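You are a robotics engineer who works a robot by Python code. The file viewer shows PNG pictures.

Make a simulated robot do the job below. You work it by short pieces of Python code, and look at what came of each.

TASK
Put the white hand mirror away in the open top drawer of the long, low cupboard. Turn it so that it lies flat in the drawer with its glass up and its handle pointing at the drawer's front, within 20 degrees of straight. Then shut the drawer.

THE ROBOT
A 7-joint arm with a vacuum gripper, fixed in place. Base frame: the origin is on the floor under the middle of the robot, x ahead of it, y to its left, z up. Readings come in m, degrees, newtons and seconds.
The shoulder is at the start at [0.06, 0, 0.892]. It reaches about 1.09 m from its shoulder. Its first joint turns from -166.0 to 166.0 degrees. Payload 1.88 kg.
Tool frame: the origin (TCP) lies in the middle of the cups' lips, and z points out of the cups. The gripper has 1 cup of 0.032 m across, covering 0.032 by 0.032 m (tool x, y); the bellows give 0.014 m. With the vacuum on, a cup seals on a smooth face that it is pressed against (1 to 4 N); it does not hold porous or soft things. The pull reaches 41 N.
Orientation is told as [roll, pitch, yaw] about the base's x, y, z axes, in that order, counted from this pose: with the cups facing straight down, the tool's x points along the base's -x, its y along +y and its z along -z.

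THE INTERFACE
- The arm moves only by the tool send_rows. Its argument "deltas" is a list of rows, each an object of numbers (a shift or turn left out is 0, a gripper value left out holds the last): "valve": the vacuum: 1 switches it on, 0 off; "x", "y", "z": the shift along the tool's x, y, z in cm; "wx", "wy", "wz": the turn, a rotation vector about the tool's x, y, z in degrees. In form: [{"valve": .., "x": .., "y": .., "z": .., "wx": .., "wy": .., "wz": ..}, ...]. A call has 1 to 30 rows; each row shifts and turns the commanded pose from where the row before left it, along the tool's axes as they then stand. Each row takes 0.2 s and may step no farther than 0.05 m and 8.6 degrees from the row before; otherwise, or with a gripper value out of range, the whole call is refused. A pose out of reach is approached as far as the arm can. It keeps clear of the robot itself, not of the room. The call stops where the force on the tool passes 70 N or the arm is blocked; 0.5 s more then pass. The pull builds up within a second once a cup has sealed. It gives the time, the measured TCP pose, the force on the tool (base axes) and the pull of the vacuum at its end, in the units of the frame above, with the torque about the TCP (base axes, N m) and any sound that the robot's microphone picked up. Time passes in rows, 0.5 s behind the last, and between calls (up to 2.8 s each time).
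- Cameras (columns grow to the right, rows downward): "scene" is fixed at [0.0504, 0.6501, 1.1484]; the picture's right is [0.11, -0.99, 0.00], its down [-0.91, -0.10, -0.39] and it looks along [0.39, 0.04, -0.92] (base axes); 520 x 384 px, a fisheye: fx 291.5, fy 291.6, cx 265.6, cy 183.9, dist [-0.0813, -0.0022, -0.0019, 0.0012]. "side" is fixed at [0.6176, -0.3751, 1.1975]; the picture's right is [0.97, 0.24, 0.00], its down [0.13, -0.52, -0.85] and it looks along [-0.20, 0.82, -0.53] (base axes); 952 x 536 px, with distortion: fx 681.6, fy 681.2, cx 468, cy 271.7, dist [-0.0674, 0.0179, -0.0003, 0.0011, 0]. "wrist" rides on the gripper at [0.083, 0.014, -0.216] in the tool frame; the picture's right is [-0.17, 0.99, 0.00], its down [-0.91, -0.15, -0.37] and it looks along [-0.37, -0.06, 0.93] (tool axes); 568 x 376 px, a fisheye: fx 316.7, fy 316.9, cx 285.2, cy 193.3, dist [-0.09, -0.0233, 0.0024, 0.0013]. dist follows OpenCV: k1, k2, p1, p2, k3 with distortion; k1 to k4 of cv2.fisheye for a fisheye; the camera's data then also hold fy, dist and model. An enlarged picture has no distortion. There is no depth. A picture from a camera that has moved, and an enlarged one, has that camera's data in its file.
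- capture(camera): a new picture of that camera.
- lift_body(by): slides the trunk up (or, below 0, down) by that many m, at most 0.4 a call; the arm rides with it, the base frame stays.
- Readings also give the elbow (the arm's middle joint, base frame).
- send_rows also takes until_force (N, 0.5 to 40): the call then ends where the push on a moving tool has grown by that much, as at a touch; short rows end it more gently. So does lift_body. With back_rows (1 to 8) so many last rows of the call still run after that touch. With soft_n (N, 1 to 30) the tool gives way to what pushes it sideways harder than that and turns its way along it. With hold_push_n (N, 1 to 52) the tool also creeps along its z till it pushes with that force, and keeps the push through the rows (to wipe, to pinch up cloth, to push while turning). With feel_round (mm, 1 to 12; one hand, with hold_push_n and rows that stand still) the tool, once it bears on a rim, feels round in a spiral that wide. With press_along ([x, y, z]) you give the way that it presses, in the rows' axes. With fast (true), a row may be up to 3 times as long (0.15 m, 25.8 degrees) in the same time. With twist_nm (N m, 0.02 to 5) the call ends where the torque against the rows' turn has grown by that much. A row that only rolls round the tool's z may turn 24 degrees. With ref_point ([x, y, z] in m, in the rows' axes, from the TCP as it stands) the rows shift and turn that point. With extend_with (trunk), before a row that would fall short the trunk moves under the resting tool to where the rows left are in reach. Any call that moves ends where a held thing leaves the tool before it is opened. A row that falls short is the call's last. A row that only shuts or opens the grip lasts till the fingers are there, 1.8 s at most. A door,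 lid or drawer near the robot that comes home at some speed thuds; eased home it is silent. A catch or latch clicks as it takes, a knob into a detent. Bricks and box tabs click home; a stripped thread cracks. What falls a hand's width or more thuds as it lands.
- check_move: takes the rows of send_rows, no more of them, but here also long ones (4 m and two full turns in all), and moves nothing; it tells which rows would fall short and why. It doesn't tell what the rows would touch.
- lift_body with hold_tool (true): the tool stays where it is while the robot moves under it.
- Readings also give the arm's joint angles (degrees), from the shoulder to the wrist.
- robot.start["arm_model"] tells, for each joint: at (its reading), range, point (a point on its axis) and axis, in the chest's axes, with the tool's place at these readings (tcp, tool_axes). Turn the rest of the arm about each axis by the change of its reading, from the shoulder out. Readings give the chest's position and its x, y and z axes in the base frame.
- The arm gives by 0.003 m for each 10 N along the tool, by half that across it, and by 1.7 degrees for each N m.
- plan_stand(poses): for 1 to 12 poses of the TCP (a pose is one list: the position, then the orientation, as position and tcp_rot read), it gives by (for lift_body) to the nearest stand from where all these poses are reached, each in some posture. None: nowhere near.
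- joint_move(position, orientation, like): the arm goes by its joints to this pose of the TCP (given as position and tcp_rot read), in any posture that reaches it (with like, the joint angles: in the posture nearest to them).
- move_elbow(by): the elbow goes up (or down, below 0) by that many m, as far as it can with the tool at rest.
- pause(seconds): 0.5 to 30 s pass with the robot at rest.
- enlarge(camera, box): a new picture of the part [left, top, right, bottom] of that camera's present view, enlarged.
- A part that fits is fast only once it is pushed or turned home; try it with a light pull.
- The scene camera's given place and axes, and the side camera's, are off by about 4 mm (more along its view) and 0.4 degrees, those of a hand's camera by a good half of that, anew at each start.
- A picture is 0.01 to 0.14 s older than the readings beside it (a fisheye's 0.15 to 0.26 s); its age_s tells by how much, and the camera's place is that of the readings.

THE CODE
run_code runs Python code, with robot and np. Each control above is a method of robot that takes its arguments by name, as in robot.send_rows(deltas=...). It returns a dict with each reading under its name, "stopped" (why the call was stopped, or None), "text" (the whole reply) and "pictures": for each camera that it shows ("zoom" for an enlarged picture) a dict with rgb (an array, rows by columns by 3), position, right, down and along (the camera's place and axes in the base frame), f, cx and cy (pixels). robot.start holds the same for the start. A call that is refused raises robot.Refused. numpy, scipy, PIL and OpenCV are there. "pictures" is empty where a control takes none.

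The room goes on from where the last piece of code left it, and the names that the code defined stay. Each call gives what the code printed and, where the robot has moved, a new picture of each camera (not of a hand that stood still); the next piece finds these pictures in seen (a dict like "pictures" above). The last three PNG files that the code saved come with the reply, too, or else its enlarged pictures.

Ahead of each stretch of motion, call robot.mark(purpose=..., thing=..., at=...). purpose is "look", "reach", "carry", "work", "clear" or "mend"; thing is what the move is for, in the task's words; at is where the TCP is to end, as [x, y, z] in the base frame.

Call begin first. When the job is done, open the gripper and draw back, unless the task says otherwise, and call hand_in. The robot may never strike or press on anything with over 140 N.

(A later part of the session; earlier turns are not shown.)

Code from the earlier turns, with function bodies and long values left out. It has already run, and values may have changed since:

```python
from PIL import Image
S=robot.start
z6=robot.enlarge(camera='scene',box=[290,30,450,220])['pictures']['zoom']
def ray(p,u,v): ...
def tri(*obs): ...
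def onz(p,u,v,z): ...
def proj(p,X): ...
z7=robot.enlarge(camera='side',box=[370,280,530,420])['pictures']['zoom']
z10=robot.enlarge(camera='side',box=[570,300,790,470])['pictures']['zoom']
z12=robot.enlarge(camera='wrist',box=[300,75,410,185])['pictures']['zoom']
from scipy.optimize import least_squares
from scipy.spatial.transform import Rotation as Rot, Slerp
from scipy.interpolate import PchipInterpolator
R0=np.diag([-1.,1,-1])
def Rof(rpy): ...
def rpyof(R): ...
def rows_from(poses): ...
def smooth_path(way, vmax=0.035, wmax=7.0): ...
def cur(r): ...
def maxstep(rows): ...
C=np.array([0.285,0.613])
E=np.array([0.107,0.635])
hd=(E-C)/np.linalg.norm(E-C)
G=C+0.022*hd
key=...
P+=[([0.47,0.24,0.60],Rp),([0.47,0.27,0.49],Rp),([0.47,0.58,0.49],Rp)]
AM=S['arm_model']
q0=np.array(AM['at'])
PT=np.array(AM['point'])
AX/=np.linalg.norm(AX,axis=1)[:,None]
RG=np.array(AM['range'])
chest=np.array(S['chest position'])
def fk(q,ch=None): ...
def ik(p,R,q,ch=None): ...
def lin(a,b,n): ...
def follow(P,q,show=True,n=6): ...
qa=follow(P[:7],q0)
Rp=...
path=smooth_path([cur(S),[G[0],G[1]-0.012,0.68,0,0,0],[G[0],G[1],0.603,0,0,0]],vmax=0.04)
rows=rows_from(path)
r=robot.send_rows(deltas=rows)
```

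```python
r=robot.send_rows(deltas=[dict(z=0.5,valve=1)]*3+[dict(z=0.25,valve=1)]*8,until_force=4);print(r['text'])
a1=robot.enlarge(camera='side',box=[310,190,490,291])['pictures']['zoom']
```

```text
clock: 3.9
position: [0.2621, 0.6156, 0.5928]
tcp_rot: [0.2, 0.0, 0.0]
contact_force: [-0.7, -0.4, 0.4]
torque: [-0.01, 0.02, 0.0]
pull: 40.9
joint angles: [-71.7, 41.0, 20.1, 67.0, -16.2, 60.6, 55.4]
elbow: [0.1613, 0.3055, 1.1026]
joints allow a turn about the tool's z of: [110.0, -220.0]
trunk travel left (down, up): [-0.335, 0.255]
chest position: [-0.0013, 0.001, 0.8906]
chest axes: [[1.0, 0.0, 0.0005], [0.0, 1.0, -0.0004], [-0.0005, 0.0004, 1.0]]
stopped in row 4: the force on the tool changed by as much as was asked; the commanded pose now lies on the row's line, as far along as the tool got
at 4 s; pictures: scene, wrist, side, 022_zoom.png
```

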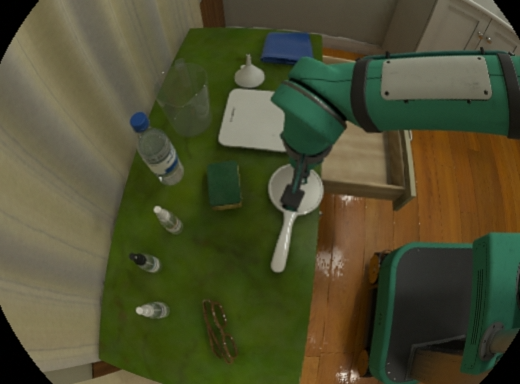

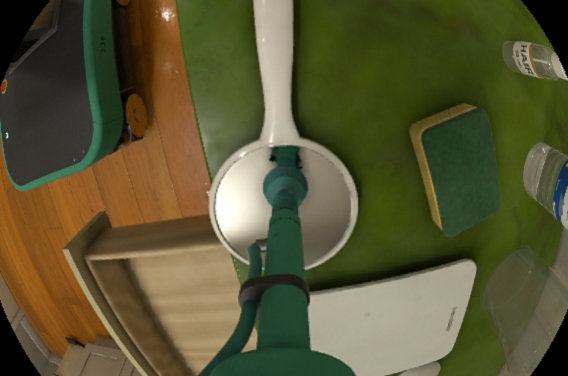

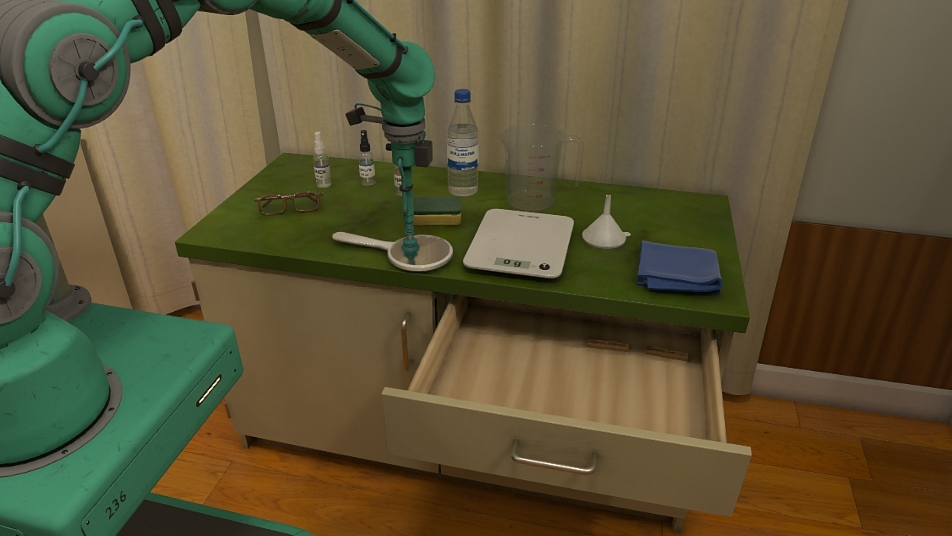

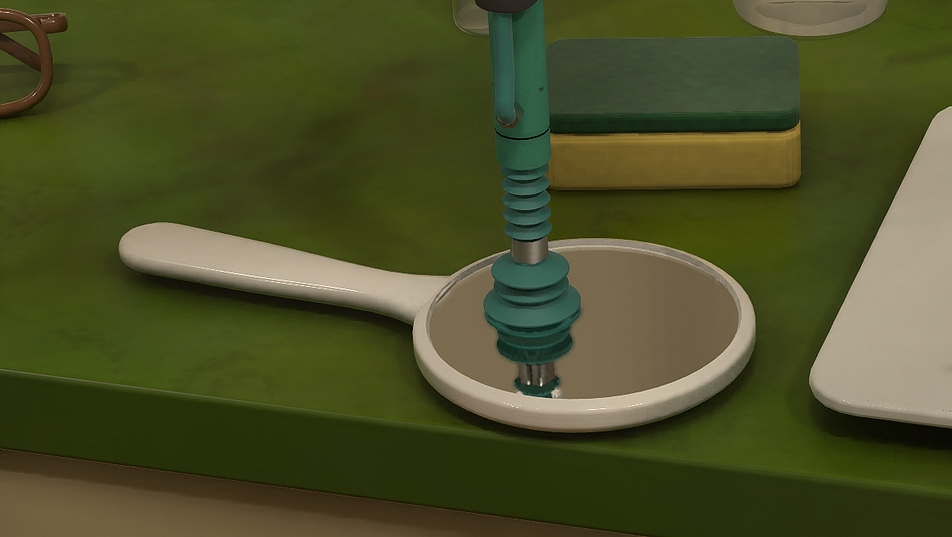

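```python
print('pegs',onz(z10,180,147,0.437),onz(z10,309,160,0.437),onz(z10,363,168,0.437),onz(z10,494,191,0.437))
sd=S['pictures']['side'];print('scale',onz(sd,463,264,0.59),onz(sd,562,277,0.59))
def outline():
    a=np.linspace(0,2*np.pi,40);n=np.array([-hd[1],hd[0]])
    pts=[-0.023*hd+0.059*np.array([np.cos(t),np.sin(t)]) for t in a]
    pts+=[s*hd+w*n for s in np.linspace(0.03,0.15,12) for w in(-0.015,0.015)]+[0.159*hd]
    return np.array([[p[0],p[1],z] for p in pts for z in(-0.016,0.003)])
OL=outline()
boxes={'top':([-0.2,0.557,0.543],[0.84,1.0,0.577]),'face':([0.32,0.295,0.41],[0.826,0.315,0.539]),'front':([0.34,0.313,0.43],[0.81,0.327,0.52]),
'left':([0.34,0.313,0.43],[0.36,0.69,0.52]),'scale':([0.355,0.57,0.575],[0.53,0.80,0.597]),'peg':([0.61,0.59,0.436],[0.78,0.63,0.45])}
def clear(path):
    out={k:(9,None) for k in boxes}
    for a,b in zip(path[:-1],path[1:]):
        for p,R in lin(a,b,5):
            X=OL@(R@R0.T).T+p
            for k,(lo,hi) in boxes.items():
                if k in('top','scale') and p[0]<0.27: continue
                d=np.linalg.norm(np.maximum(0,np.maximum(np.array(lo)-X,X-np.array(hi))),axis=1).min()
                if d<out[k][0]: out[k]=(round(d,3),p.round(3))
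    return out
c=cur(r)
way=[c,[0.272,0.603,0.635,0,0,2],[0.40,0.50,0.645,0,0,22],[0.52,0.452,0.595,0,0,42],[0.53,0.468,0.53,0,0,52],[0.525,0.502,0.49,0,0,74],[0.52,0.512,0.468,0,0,97]]
path=smooth_path(way,vmax=0.03,wmax=7);rows=rows_from(path);print(len(rows),maxstep(rows));print(clear(path))
print(robot.check_move(deltas=rows)['text'])
```

```text
pegs [0.5964 0.5995 0.437 ] [0.669  0.6051 0.437 ] [0.6991 0.6051 0.437 ] [0.7708 0.6019 0.437 ]
scale [0.3742 0.5811 0.59  ] [0.5429 0.5803 0.59  ]
23 (np.float64(2.9327632827941748), np.float64(6.843662760456403))
{'top': (np.float64(0.016), array([0.529, 0.468, 0.532])), 'face': (np.float64(0.036), array([0.529, 0.462, 0.547])), 'front': (np.float64(0.024), array([0.529, 0.466, 0.537])), 'left': (np.float64(0.048), array([0.528, 0.461, 0.553])), 'scale': (np.float64(0.015), array([0.272, 0.603, 0.628])), 'peg': (np.float64(0.044), array([0.523, 0.508, 0.479]))}
every row is in reach
at 4 s; pictures: scene, wrist, side
```

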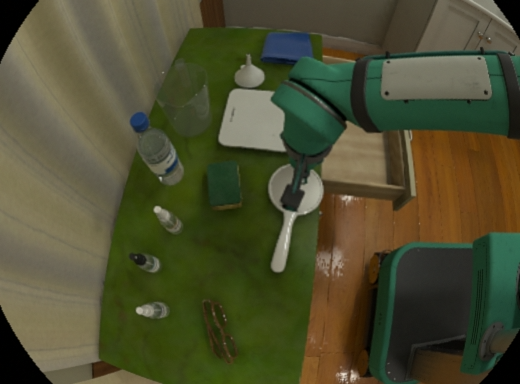

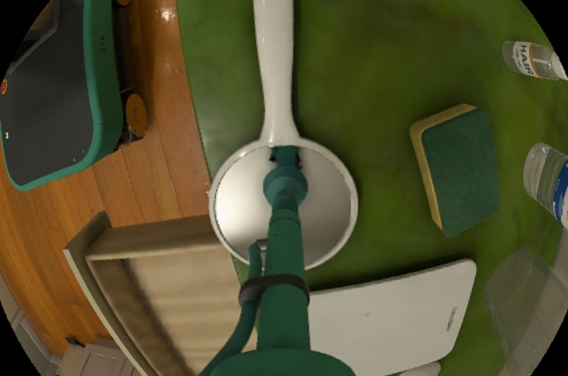

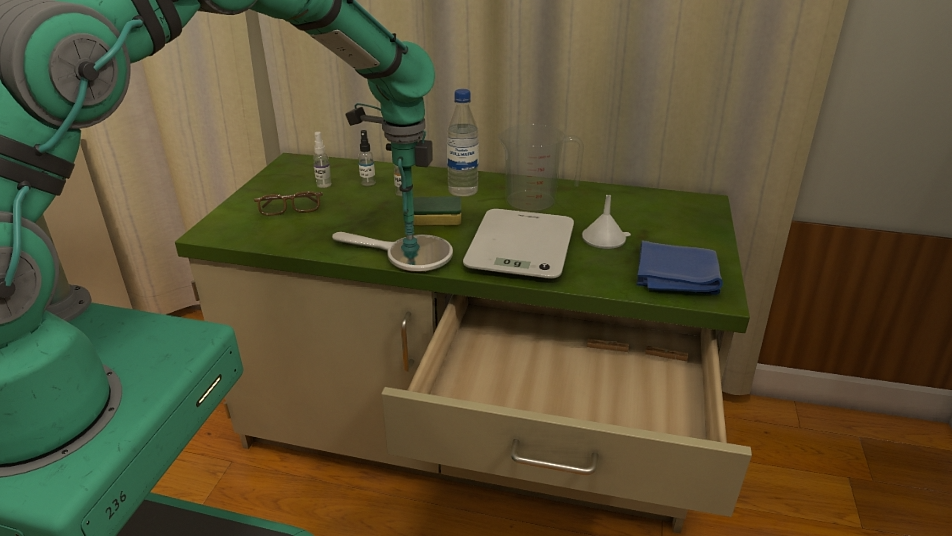

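```python
robot.mark(purpose='carry',thing='white hand mirror',at=[0.52,0.508,0.45])
way=[c,[0.268,0.602,0.638,0,0,2],[0.40,0.495,0.65,0,0,22],[0.52,0.447,0.60,0,0,40]]
path=smooth_path(way,vmax=0.033,wmax=7);rows=rows_from(path);print(len(rows),maxstep(rows));print(clear(path))
r=robot.send_rows(deltas=rows);print(r['text'])
```

```text
13 (np.float64(3.279714624264257), np.float64(4.334114270185666))
{'top': (np.float64(0.039), array([0.515, 0.448, 0.603])), 'face': (np.float64(0.059), array([0.52 , 0.447, 0.6  ])), 'front': (np.float64(0.069), array([0.52 , 0.447, 0.6  ])), 'left': (np.float64(0.059), array([0.262, 0.615, 0.595])), 'scale': (np.float64(0.022), array([0.273, 0.597, 0.635])), 'peg': (np.float64(0.161), array([0.52 , 0.447, 0.6  ]))}
clock: 6.9
position: [0.5205, 0.4462, 0.5995]
tcp_rot: [-0.3, -0.2, 39.8]
contact_force: [-0.3, 0.4, -1.3]
torque: [0.04, 0.0, 0.01]
pull: 40.7
joint angles: [-44.2, 39.8, 19.1, 69.7, -16.4, 60.1, -11.5]
elbow: [0.2921, 0.22, 1.1133]
joints allow a turn about the tool's z of: [180.0, -160.0]
trunk travel left (down, up): [-0.335, 0.255]
chest position: [-0.0012, 0.001, 0.8906]
chest axes: [[1.0, 0.0, 0.0005], [0.0, 1.0, -0.0004], [-0.0005, 0.0004, 1.0]]
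at 7 s; pictures: scene, wrist, side
```

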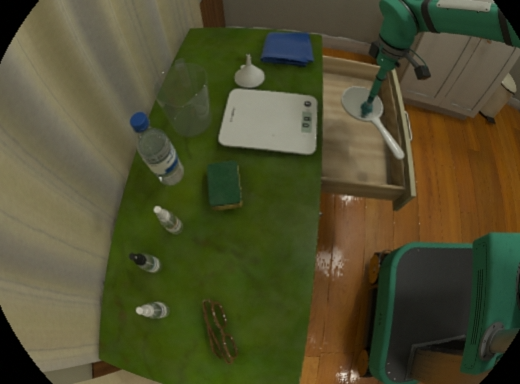

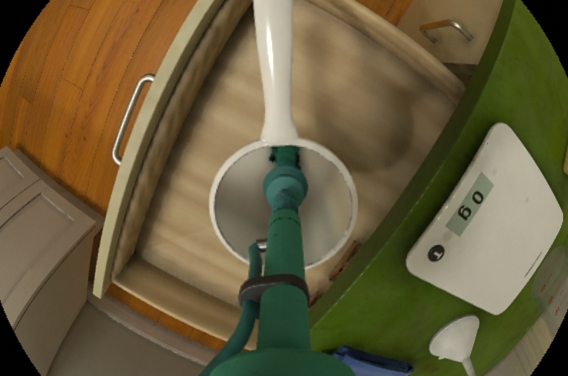

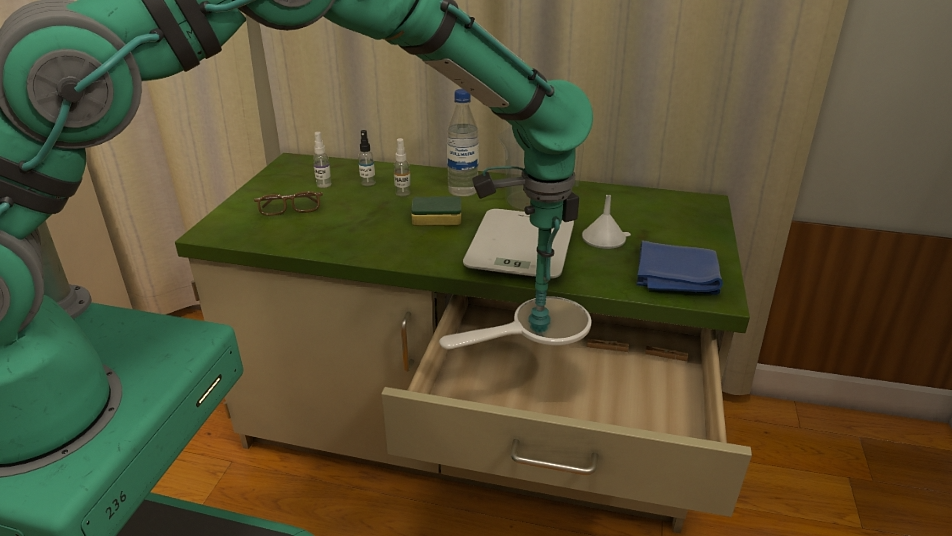

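```python
w=seen['wrist'];print('top edge',onz(w,420,203,0.576),onz(w,490,70,0.576),'handle end',tri((seen['side'],440,342),(seen['scene'],403,158)))
way=[cur(r),[0.53,0.458,0.53,0,0,47],[0.526,0.497,0.492,0,0,71],[0.52,0.51,0.471,0,0,97]]
path=smooth_path(way,vmax=0.022,wmax=7);rows=rows_from(path);print(len(rows),maxstep(rows));cl=clear(path);print(cl)
if min(v[0] for v in cl.values())>0.018:
    r=robot.send_rows(deltas=rows);print(r['text'])
    b1=robot.enlarge(camera='side',box=[400,250,680,440])['pictures']['zoom']
    b2=robot.enlarge(camera='scene',box=[290,70,420,200])['pictures']['zoom']
```

```text
top edge [0.4786 0.5586 0.576 ] [0.3311 0.5515 0.576 ] handle end (array([0.3934, 0.3586, 0.5939]), [0.0032, 0.0032])
13 (np.float64(2.0900204329209737), np.float64(6.65285330802622))
{'top': (np.float64(0.026), array([0.53 , 0.462, 0.524])), 'face': (np.float64(0.035), array([0.53 , 0.457, 0.535])), 'front': (np.float64(0.023), array([0.53 , 0.457, 0.535])), 'left': (np.float64(0.041), array([0.528, 0.452, 0.55 ])), 'scale': (np.float64(0.05), array([0.526, 0.449, 0.567])), 'peg': (np.float64(0.045), array([0.523, 0.506, 0.48 ]))}
clock: 9.9
position: [0.5186, 0.5101, 0.469]
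tcp_rot: [0.4, -0.1, 97.2]
contact_force: [-0.4, -0.8, -1.4]
torque: [-0.02, 0.02, 0.03]
pull: 40.4
joint angles: [-47.9, 60.5, 15.6, 55.1, -14.8, 57.2, -64.9]
elbow: [0.311, 0.2796, 0.9999]
joints allow a turn about the tool's z of: [230.0, -100.0]
trunk travel left (down, up): [-0.335, 0.255]
chest position: [-0.0012, 0.001, 0.8906]
chest axes: [[1.0, 0.0, 0.0004], [0.0, 1.0, -0.0005], [-0.0004, 0.0005, 1.0]]
at 10 s; pictures: scene, wrist, side, 029_zoom.png, 030_zoom.png
```

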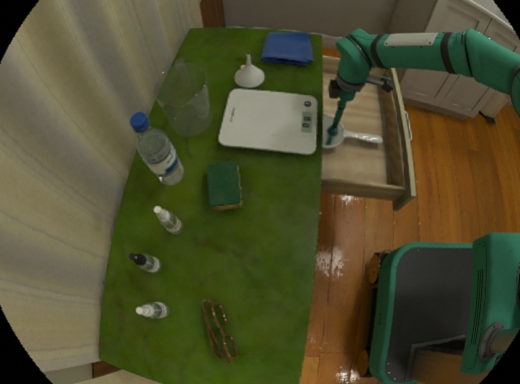

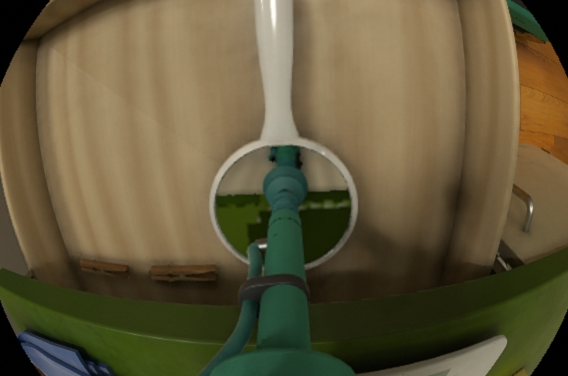

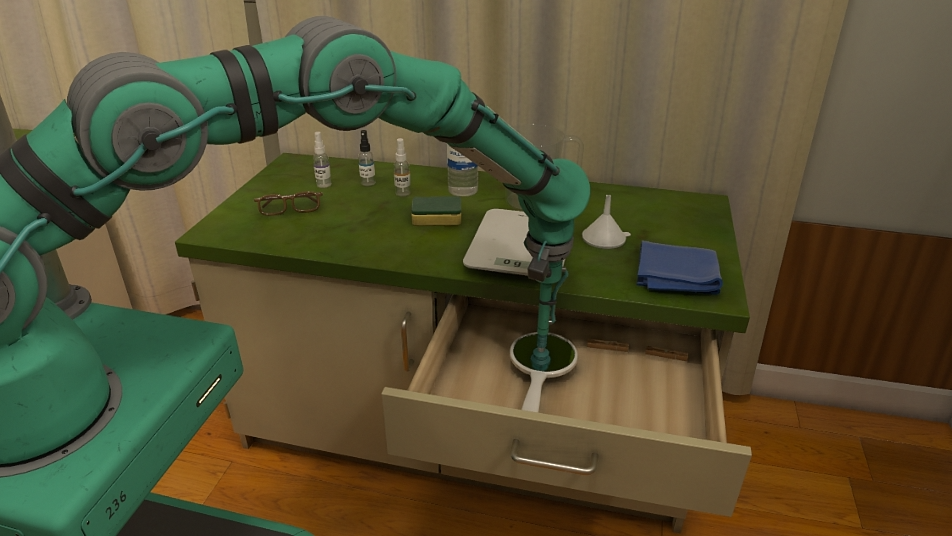

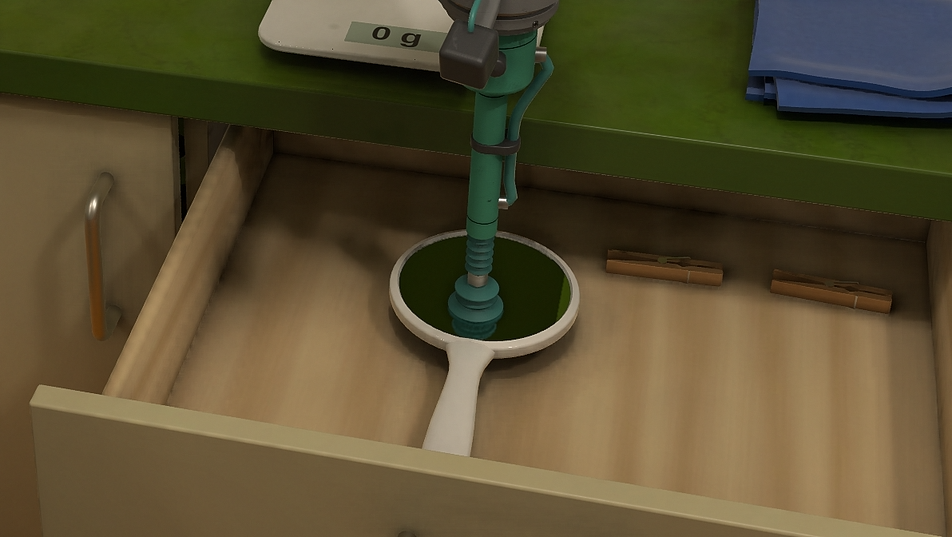

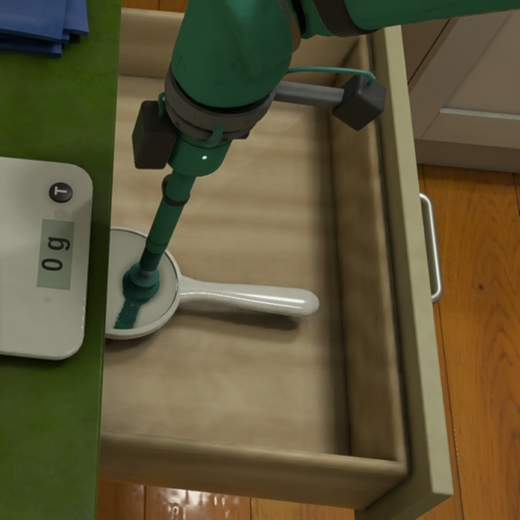

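```python
print('valve box corner',[onz(b2,135,169,z) for z in (0.61,0.62,0.63,0.64)])
r=robot.send_rows(deltas=[dict(z=0.5)]*2+[dict(z=0.25)]*8,until_force=3.5);print(r['text'])
b1=robot.enlarge(camera='side',box=[460,300,640,420])['pictures']['zoom']
b2=robot.enlarge(camera='scene',box=[290,70,420,200])['pictures']['zoom']
```

```text
valve box corner [array([0.5234, 0.5459, 0.61  ]), array([0.5146, 0.5478, 0.62  ]), array([0.5058, 0.5498, 0.63  ]), array([0.497 , 0.5517, 0.64  ])]
clock: 12.0
position: [0.5194, 0.512, 0.4502]
tcp_rot: [0.3, -0.1, 97.1]
contact_force: [0.0, 0.1, -0.9]
torque: [0.04, -0.05, -0.03]
pull: 40.9
joint angles: [-47.9, 62.5, 15.8, 53.8, -14.5, 56.1, -64.4]
elbow: [0.3136, 0.2799, 0.9847]
joints allow a turn about the tool's z of: [230.0, -100.0]
trunk travel left (down, up): [-0.335, 0.255]
chest position: [-0.0012, 0.001, 0.8906]
chest axes: [[1.0, 0.0, 0.0005], [0.0, 1.0, -0.0004], [-0.0005, 0.0004, 1.0]]
stopped in row 8: the force on the tool changed by as much as was asked; the commanded pose now lies on the row's line, as far along as the tool got
at 12 s; pictures: scene, wrist, side, 033_zoom.png, 034_zoom.png
```

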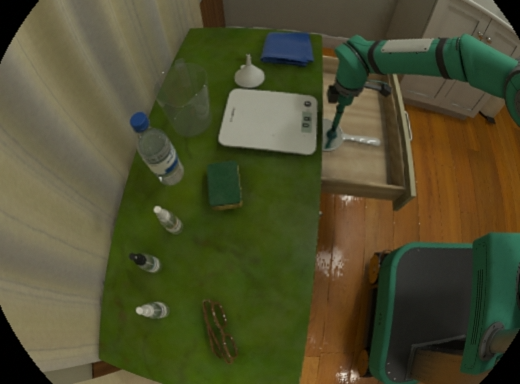

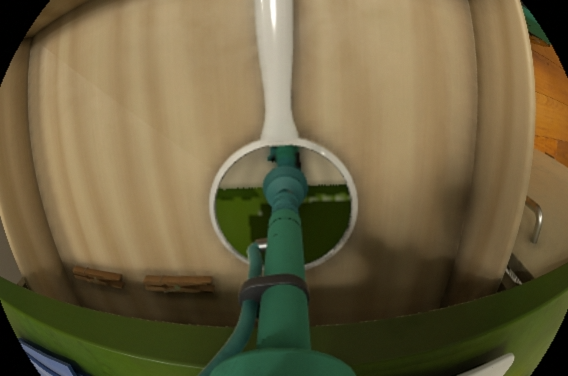

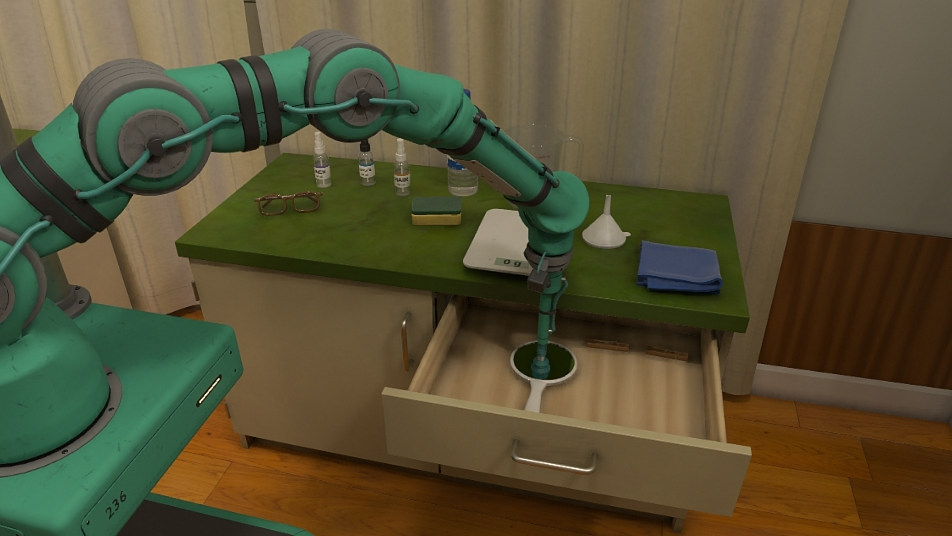

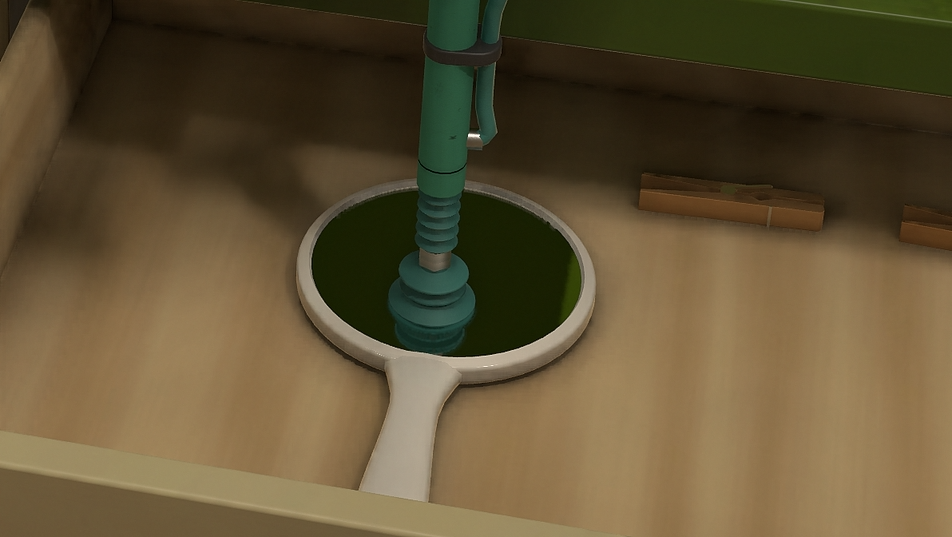

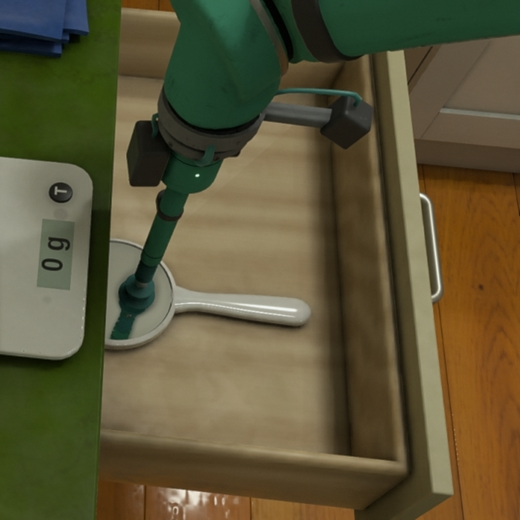

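```python
def Rty(t): return Rot.from_euler('XYZ',t,degrees=True).as_matrix()@R0
def smooth2(way,vmax=0.035,wmax=7.0):
    global Rof
    keep=Rof;Rof=Rty
    try: return smooth_path(way,vmax,wmax)
    finally: Rof=keep
def cur2(r): return list(r['position'])+list(Rot.from_euler('xyz',r['tcp_rot'],degrees=True).as_euler('XYZ',degrees=True))
a=np.linspace(0,2*np.pi,12,endpoint=False)
TP=[[rad*np.cos(t),rad*np.sin(t),-h] for h,rad in [(0,.017),(.02,.015),(.05,.022),(.08,.025),(.11,.025),(.14,.035),(.16,.04),(.19,.042),(.23,.045),(.3,.07)] for t in a]
TP+=[[0.083+dx,0.014+dy,-0.216+dz] for dx in(-.02,.025) for dy in(-.02,.02) for dz in(-.03,.01)]
TP=np.array(TP)
bx=dict(boxes);bx['handle']=([0.512,0.259,0.481],[0.637,0.3,0.497])
def clear_tool(path):
    out={k:(9,None) for k in bx}
    for a,b in zip(path[:-1],path[1:]):
        for p,R in lin(a,b,5):
            X=TP@R.T+p
            for k,(lo,hi) in bx.items():
                d=np.linalg.norm(np.maximum(0,np.maximum(np.array(lo)-X,X-np.array(hi))),axis=1).min()
                if d<out[k][0]: out[k]=(float(round(d,3)),p.round(3))
    return out
way=[cur2(r),[0.518,0.495,0.50,2,0,96],[0.503,0.41,0.58,25,0,80],[0.485,0.29,0.59,55,0,58],[0.472,0.25,0.53,76,0,43],[0.468,0.275,0.488,87,0,35]]
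path=smooth2(way,vmax=0.04,wmax=7.8);rows_out=rows_from(path);print(len(rows_out),maxstep(rows_out));print(clear_tool(path))
push=path+[(path[-1][0]+np.array([0,0.31,0]),path[-1][1])]
print(robot.check_move(deltas=rows_from(push))['text'])
q=follow(push[::3]+push[-2:],np.array(r['joint angles']))
```

```text
17 (np.float64(3.9830348408590623), np.float64(7.78616145563799))
{'top': (0.019, array([0.519, 0.511, 0.453])), 'face': (0.019, array([0.468, 0.275, 0.488])), 'front': (0.037, array([0.468, 0.275, 0.488])), 'left': (0.099, array([0.468, 0.275, 0.488])), 'scale': (0.024, array([0.519, 0.511, 0.453])), 'peg': (0.103, array([0.519, 0.511, 0.453])), 'handle': (0.027, array([0.468, 0.273, 0.49 ]))}
every row is in reach
[0.516 0.481 0.523] [-45.  47.  21.  67.  -8.  49. -66.] 0.0 elb [0.3  0.24 1.07] wr [0.52 0.45 0.83]
[0.504 0.414 0.579] [-33.  24.  35.  84.  34.  35. -93.] 0.0 elb [0.29 0.15 1.14] wr [0.5  0.29 0.86]
[0.492 0.333 0.588] [ -16.   12.   52.   88.   62.   49. -129.] 0.0 elb [0.29 0.07 1.13] wr [0.49 0.12 0.81]
[0.481 0.273 0.58 ] [  -0.   20.   58.   85.   61.   74. -145.] 0.0 elb [0.33 0.   1.08] wr [0.48 0.   0.73]
[0.47  0.256 0.513] [   7.   47.   59.   67.   52.   98. -152.] 0.0 elb [ 0.38 -0.04  0.94] wr [ 0.47 -0.05  0.56]
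[0.468 0.585 0.488] [ -34.   66.   47.   51.   95.   93. -139.] 0.0 elb [0.35 0.2  0.86] wr [0.47 0.28 0.5 ]
[0.468 0.275 0.488] [   4.   57.   57.   59.   52.  106. -153.] 0.0 elb [ 0.39 -0.03  0.88] wr [ 0.47 -0.03  0.5 ]
[0.468 0.585 0.488] [ -34.   66.   46.   51.   95.   93. -139.] 0.0 elb [0.35 0.2  0.86] wr [0.47 0.28 0.5 ]
at 12 s; pictures: scene, wrist, side
```

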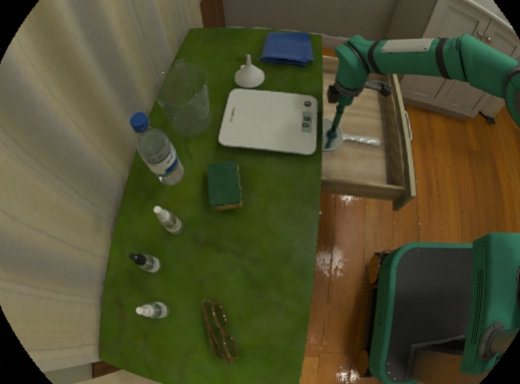

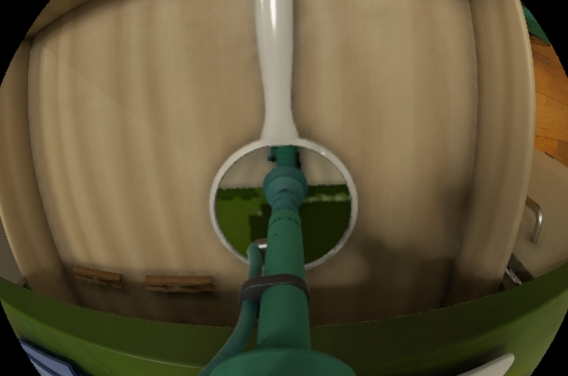

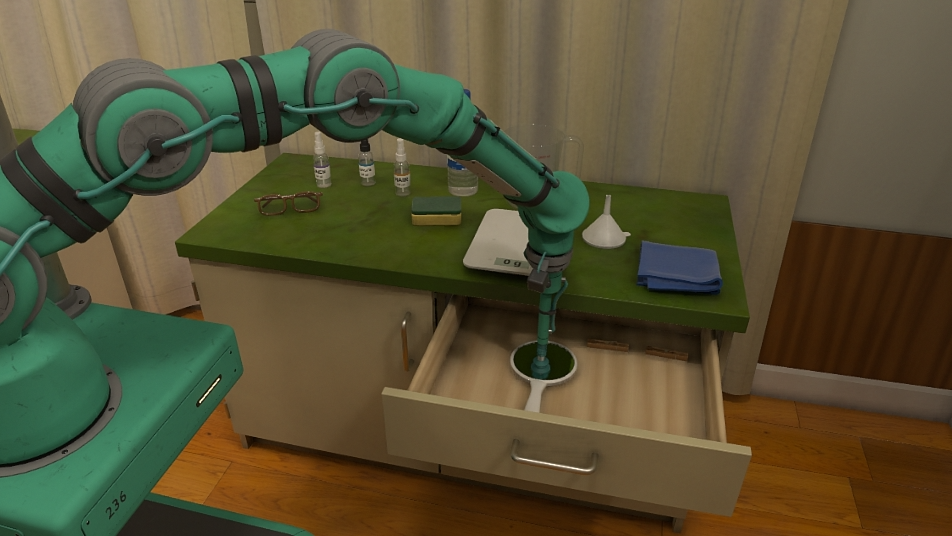

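```python
robot.mark(purpose='clear',thing='white hand mirror',at=[float(v) for v in r['position']])
r=robot.send_rows(deltas=[dict(valve=0)]);print(r['pull'],r['position'],r['contact_force'],r['stopped'])
if r['pull']<1:
    robot.mark(purpose='reach',thing='top drawer',at=[0.468,0.275,0.488])
    way[0]=cur2(r)
    rows=rows_from(smooth2(way,vmax=0.04,wmax=7.8))
    r=robot.send_rows(deltas=rows);print(r['text'])
    c1=robot.enlarge(camera='side',box=[370,280,770,520])['pictures']['zoom']
    c2=robot.enlarge(camera='scene',box=[300,70,430,200])['pictures']['zoom']
```

```text
0.0 [0.5206, 0.5124, 0.4512] [-1.3, 0.5, -0.7] None
clock: 17.4
position: [0.4649, 0.2745, 0.4886]
tcp_rot: [86.1, -34.7, 2.4]
contact_force: [0.0, 0.4, 0.1]
torque: [0.03, 0.0, -0.01]
pull: 0.0
joint angles: [4.5, 57.0, 57.0, 60.5, 51.6, 105.8, -152.9]
elbow: [0.3889, -0.0273, 0.8832]
joints allow a turn about the tool's z of: [330.0, -30.0]
trunk travel left (down, up): [-0.335, 0.255]
chest position: [0.0005, -0.0001, 0.8907]
chest axes: [[1.0, 0.0, -0.0007], [0.0, 1.0, -0.0003], [0.0007, 0.0003, 1.0]]
at 17 s; pictures: scene, wrist, side, 040_zoom.png, 041_zoom.png
```

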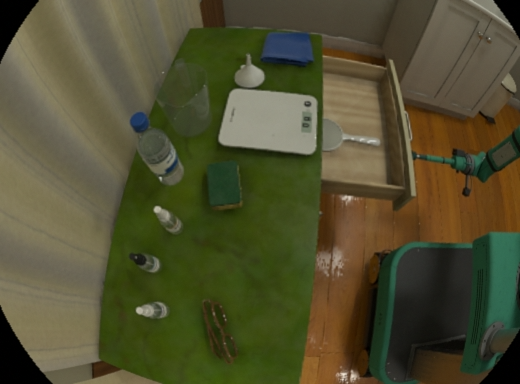

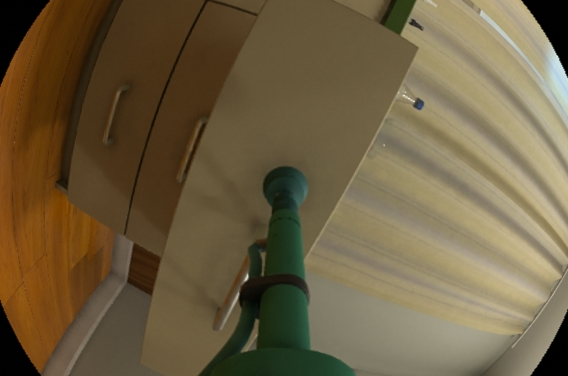

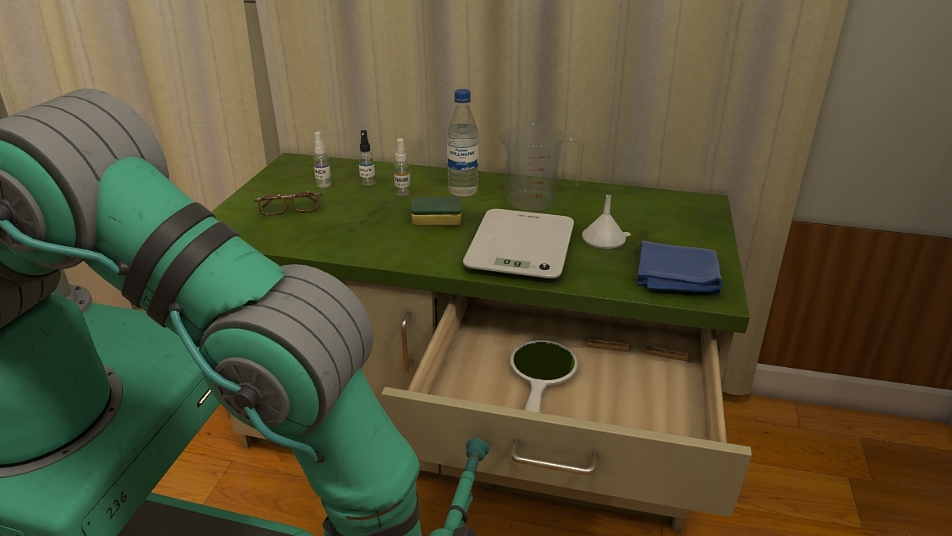

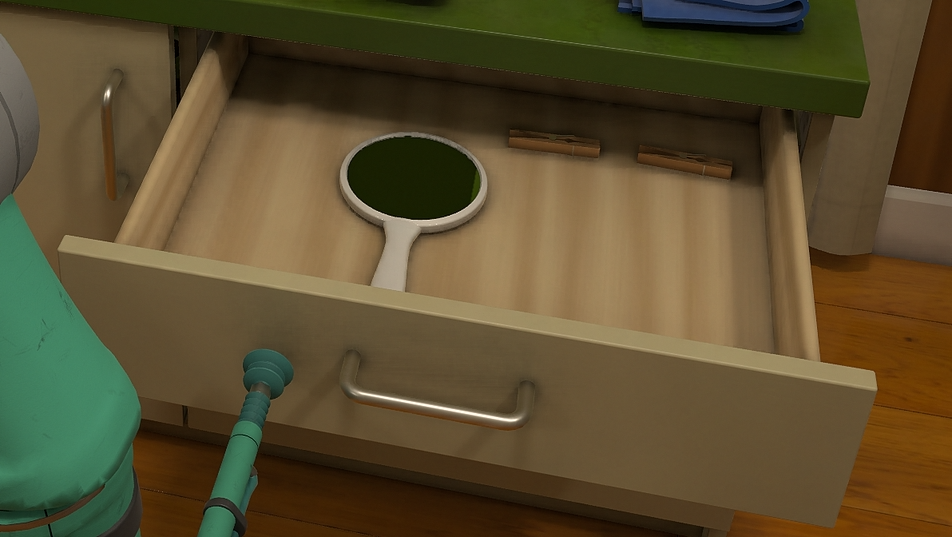

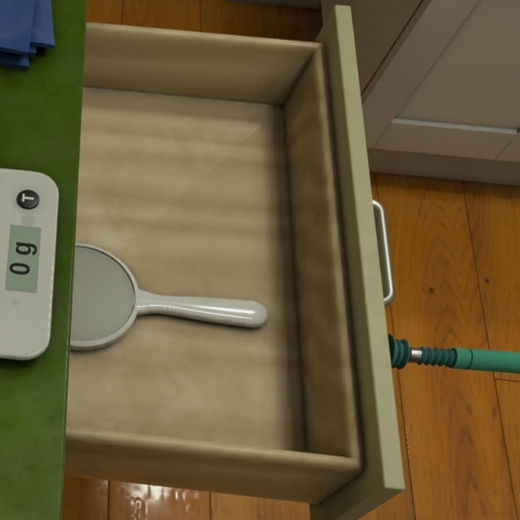

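```python
n1=onz(c2,138,302,0.445);n2=onz(c2,267,315,0.445);print(n1,n2,np.degrees(np.arctan2(*(n2-n1)[[1,0]])))
m1=onz(c1,414,178,0.446);m2=onz(c1,389,287,0.446);ang=np.degrees(np.arctan2(*(m2-m1)[[1,0]]));print(m1,m2,ang)
def base_rows(r,steps):
    R=Rof(r['tcp_rot']);return [dict(zip('xyz',map(float,R.T@np.array(s)*100))) for s in steps]
if abs(ang+90)<8:
    robot.mark(purpose='work',thing='top drawer',at=[0.466,0.572,0.488])
    st=[.007,.008,.006,.006,.008,.012]+[.017]*12+[.013,.009,.006];print(sum(st)+r['position'][1])
    r=robot.send_rows(deltas=base_rows(r,[[0,s,0] for s in st]));print(r['text'])
```

```text
[0.5235 0.4742 0.445 ] [0.5229 0.3538 0.445 ] -90.28800856410273
[0.5287 0.5329 0.446 ] [0.529 0.409 0.446] -89.83913291192775
0.5535000000000001
clock: 21.9
position: [0.4666, 0.5505, 0.4884]
tcp_rot: [86.0, -34.6, 2.3]
contact_force: [-0.1, -7.2, 2.2]
torque: [-0.02, -0.01, -0.03]
pull: 0.1
joint angles: [-31.0, 62.9, 49.8, 53.5, 90.7, 95.6, -141.7]
elbow: [0.3522, 0.1771, 0.8708]
joints allow a turn about the tool's z of: [320.0, -40.0]
trunk travel left (down, up): [-0.335, 0.255]
chest position: [0.0004, 0.0003, 0.8908]
chest axes: [[1.0, 0.0, -0.0006], [0.0, 1.0, -0.0007], [0.0006, 0.0007, 1.0]]
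at 22 s; pictures: scene, wrist, side
```

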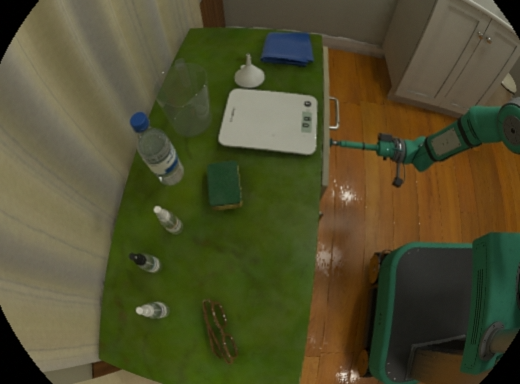

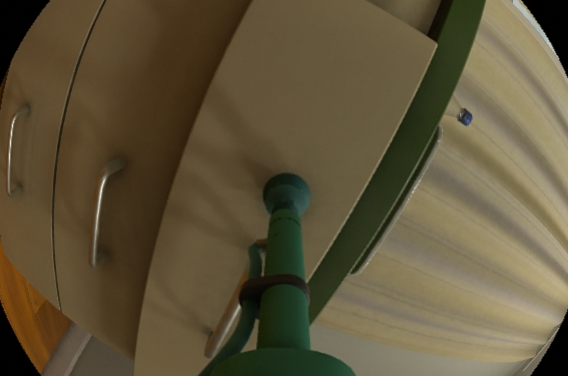

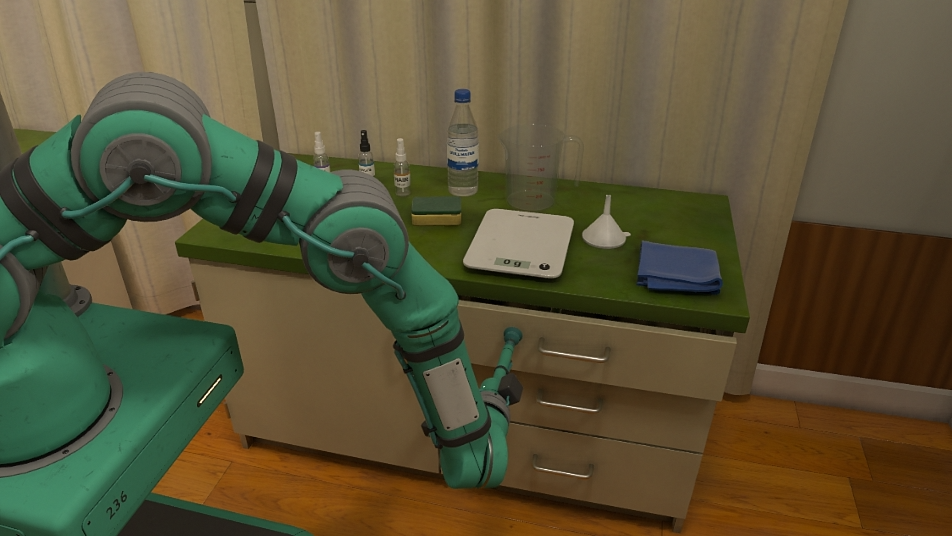

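```python
r=robot.send_rows(deltas=base_rows(r,[[0,0.005,0]]*4+[[0,0.003,0]]*10),until_force=10);print(r['text'])
d1=robot.enlarge(camera='side',box=[420,270,780,480])['pictures']['zoom']
d2=robot.enlarge(camera='scene',box=[270,80,400,230])['pictures']['zoom']
```

```text
clock: 24.5
position: [0.4664, 0.5795, 0.4874]
tcp_rot: [85.8, -34.7, 2.3]
contact_force: [0.8, -5.4, 0.5]
torque: [0.03, -0.02, 0.01]
pull: 0.1
joint angles: [-34.0, 64.4, 47.8, 51.9, 94.5, 93.0, -139.3]
elbow: [0.3472, 0.1944, 0.8654]
joints allow a turn about the tool's z of: [320.0, -40.0]
trunk travel left (down, up): [-0.335, 0.255]
chest position: [0.0009, 0.0004, 0.8909]
chest axes: [[1.0, 0.0001, -0.0007], [-0.0001, 1.0, -0.0009], [0.0007, 0.0009, 1.0]]
heard: thud
stopped in row 11: the force on the tool changed by as much as was asked; the commanded pose now lies on the row's line, as far along as the tool got
at 24 s; pictures: scene, wrist, side, 046_zoom.png, 047_zoom.png
```

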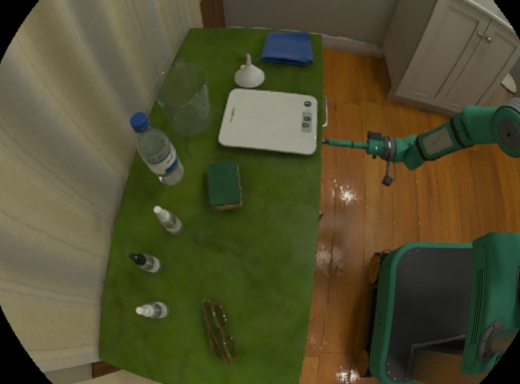

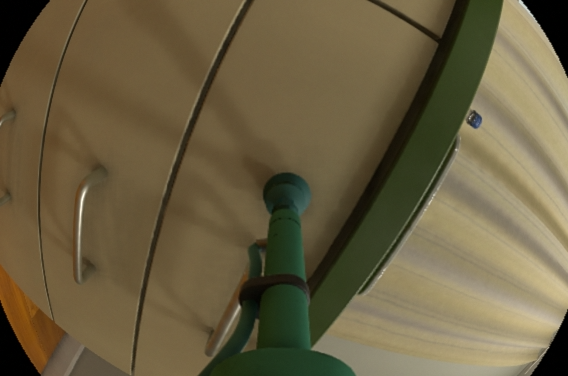

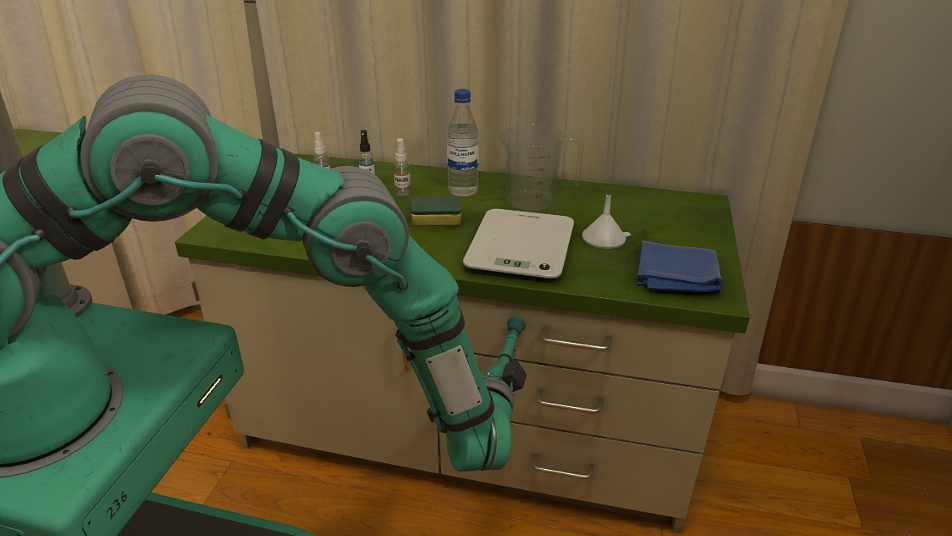

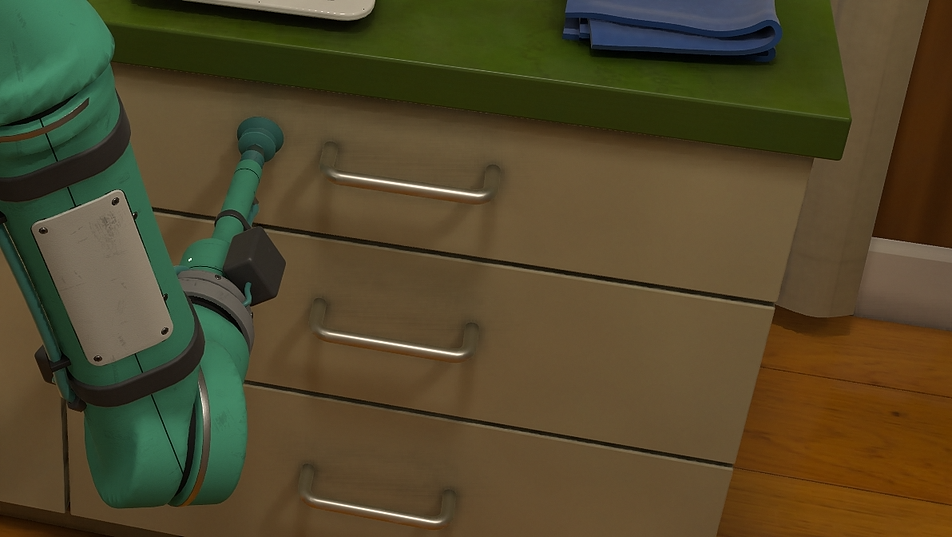

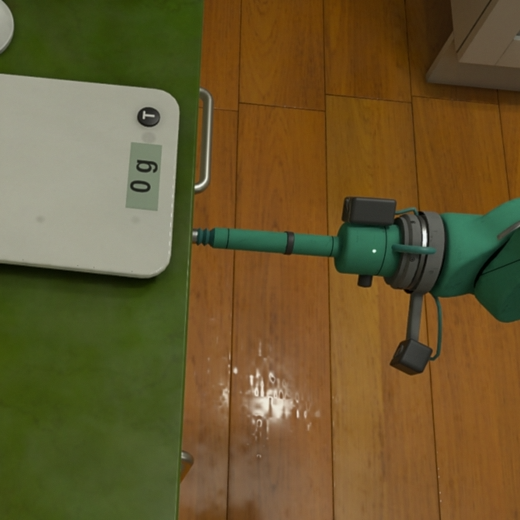

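```python
p=np.array(r['position']);robot.mark(purpose='clear',thing='top drawer',at=[float(p[0]),float(p[1]-0.13),float(p[2]+0.025)])
r=robot.send_rows(deltas=base_rows(r,[[0,-.012,0],[0,-.025,.002],[0,-.033,.006],[0,-.03,.008],[0,-.02,.006],[0,-.01,.003]]));print(r['text'])
e1=robot.enlarge(camera='side',box=[600,300,780,470])['pictures']['zoom']
A=S['pictures']['scene']['rgb'];B=robot.capture(camera='scene')['pictures']['scene']['rgb']
Image.fromarray(np.hstack([A[:,80:420],B[:,80:420],np.clip(np.abs(A.astype(int)-B)*3,0,255).astype('uint8')[:,80:420]])).save('cmp.png')
Image.fromarray(e1['rgb']).save('flush.png')
```

```text
clock: 26.2
position: [0.4668, 0.4505, 0.5151]
tcp_rot: [86.1, -34.7, 2.5]
contact_force: [0.1, 0.8, 0.3]
torque: [0.01, 0.0, 0.01]
pull: 0.0
joint angles: [-19.6, 53.5, 56.8, 60.4, 77.5, 100.9, -147.1]
elbow: [0.3736, 0.112, 0.9029]
joints allow a turn about the tool's z of: [330.0, -30.0]
trunk travel left (down, up): [-0.335, 0.255]
chest position: [0.0009, 0.0002, 0.8909]
chest axes: [[1.0, 0.0, -0.0007], [0.0, 1.0, -0.0008], [0.0007, 0.0008, 1.0]]
at 26 s; pictures: scene, wrist, side, cmp.png, flush.png
```

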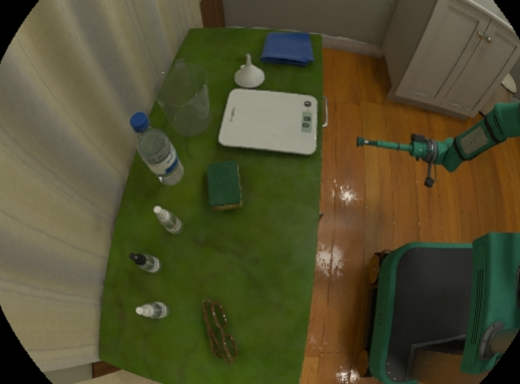

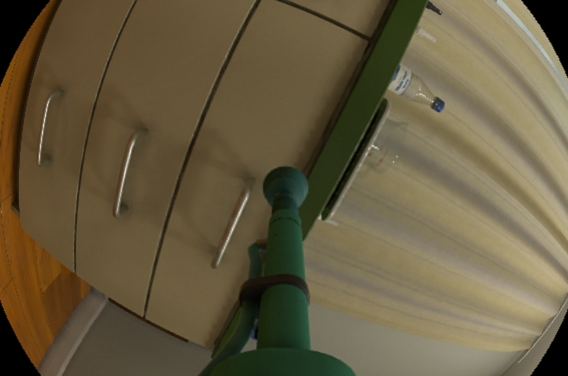

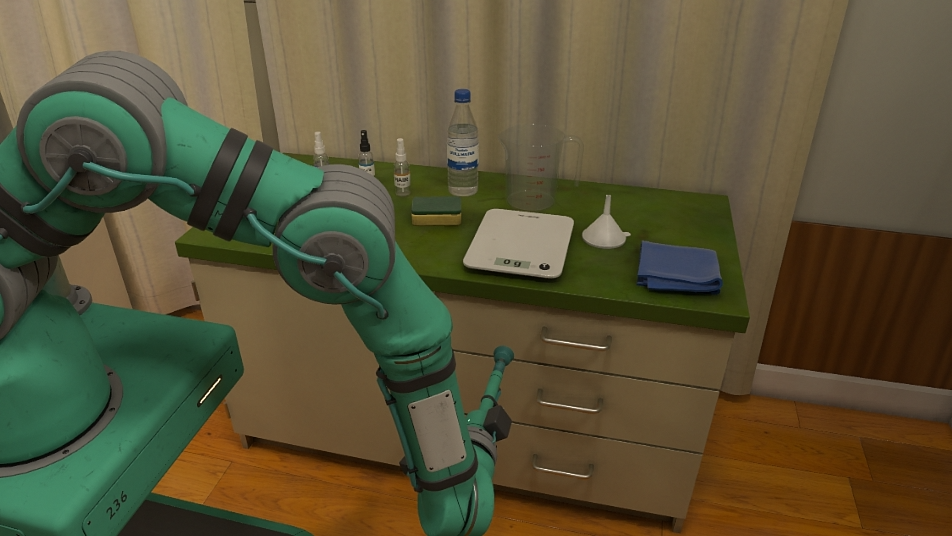

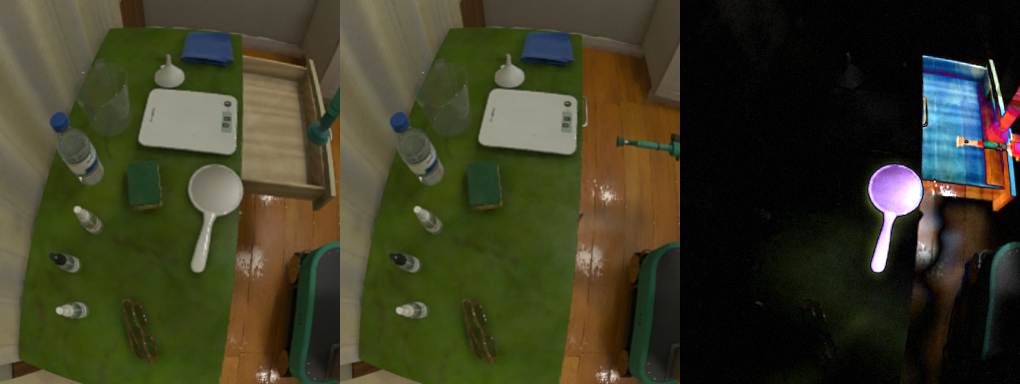

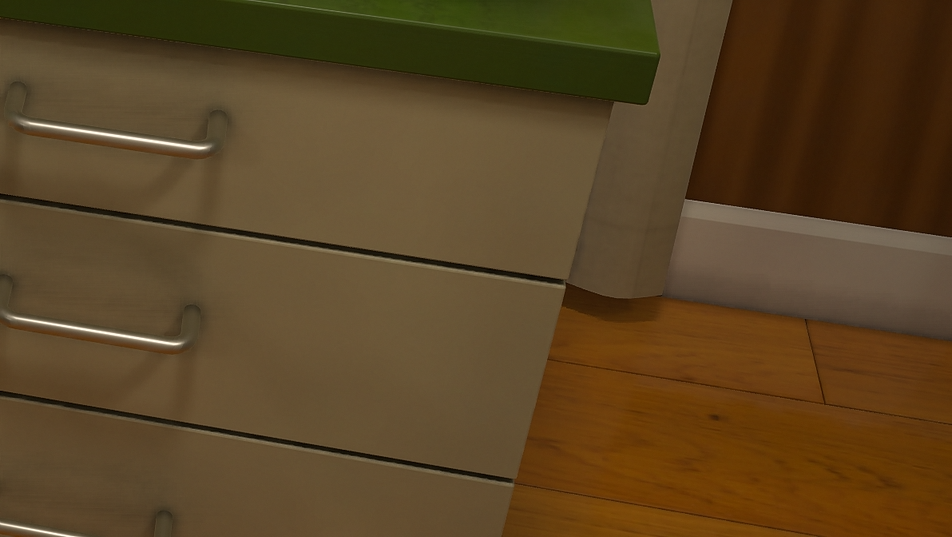

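Request:
hand_in()

```text
Handed in.
```

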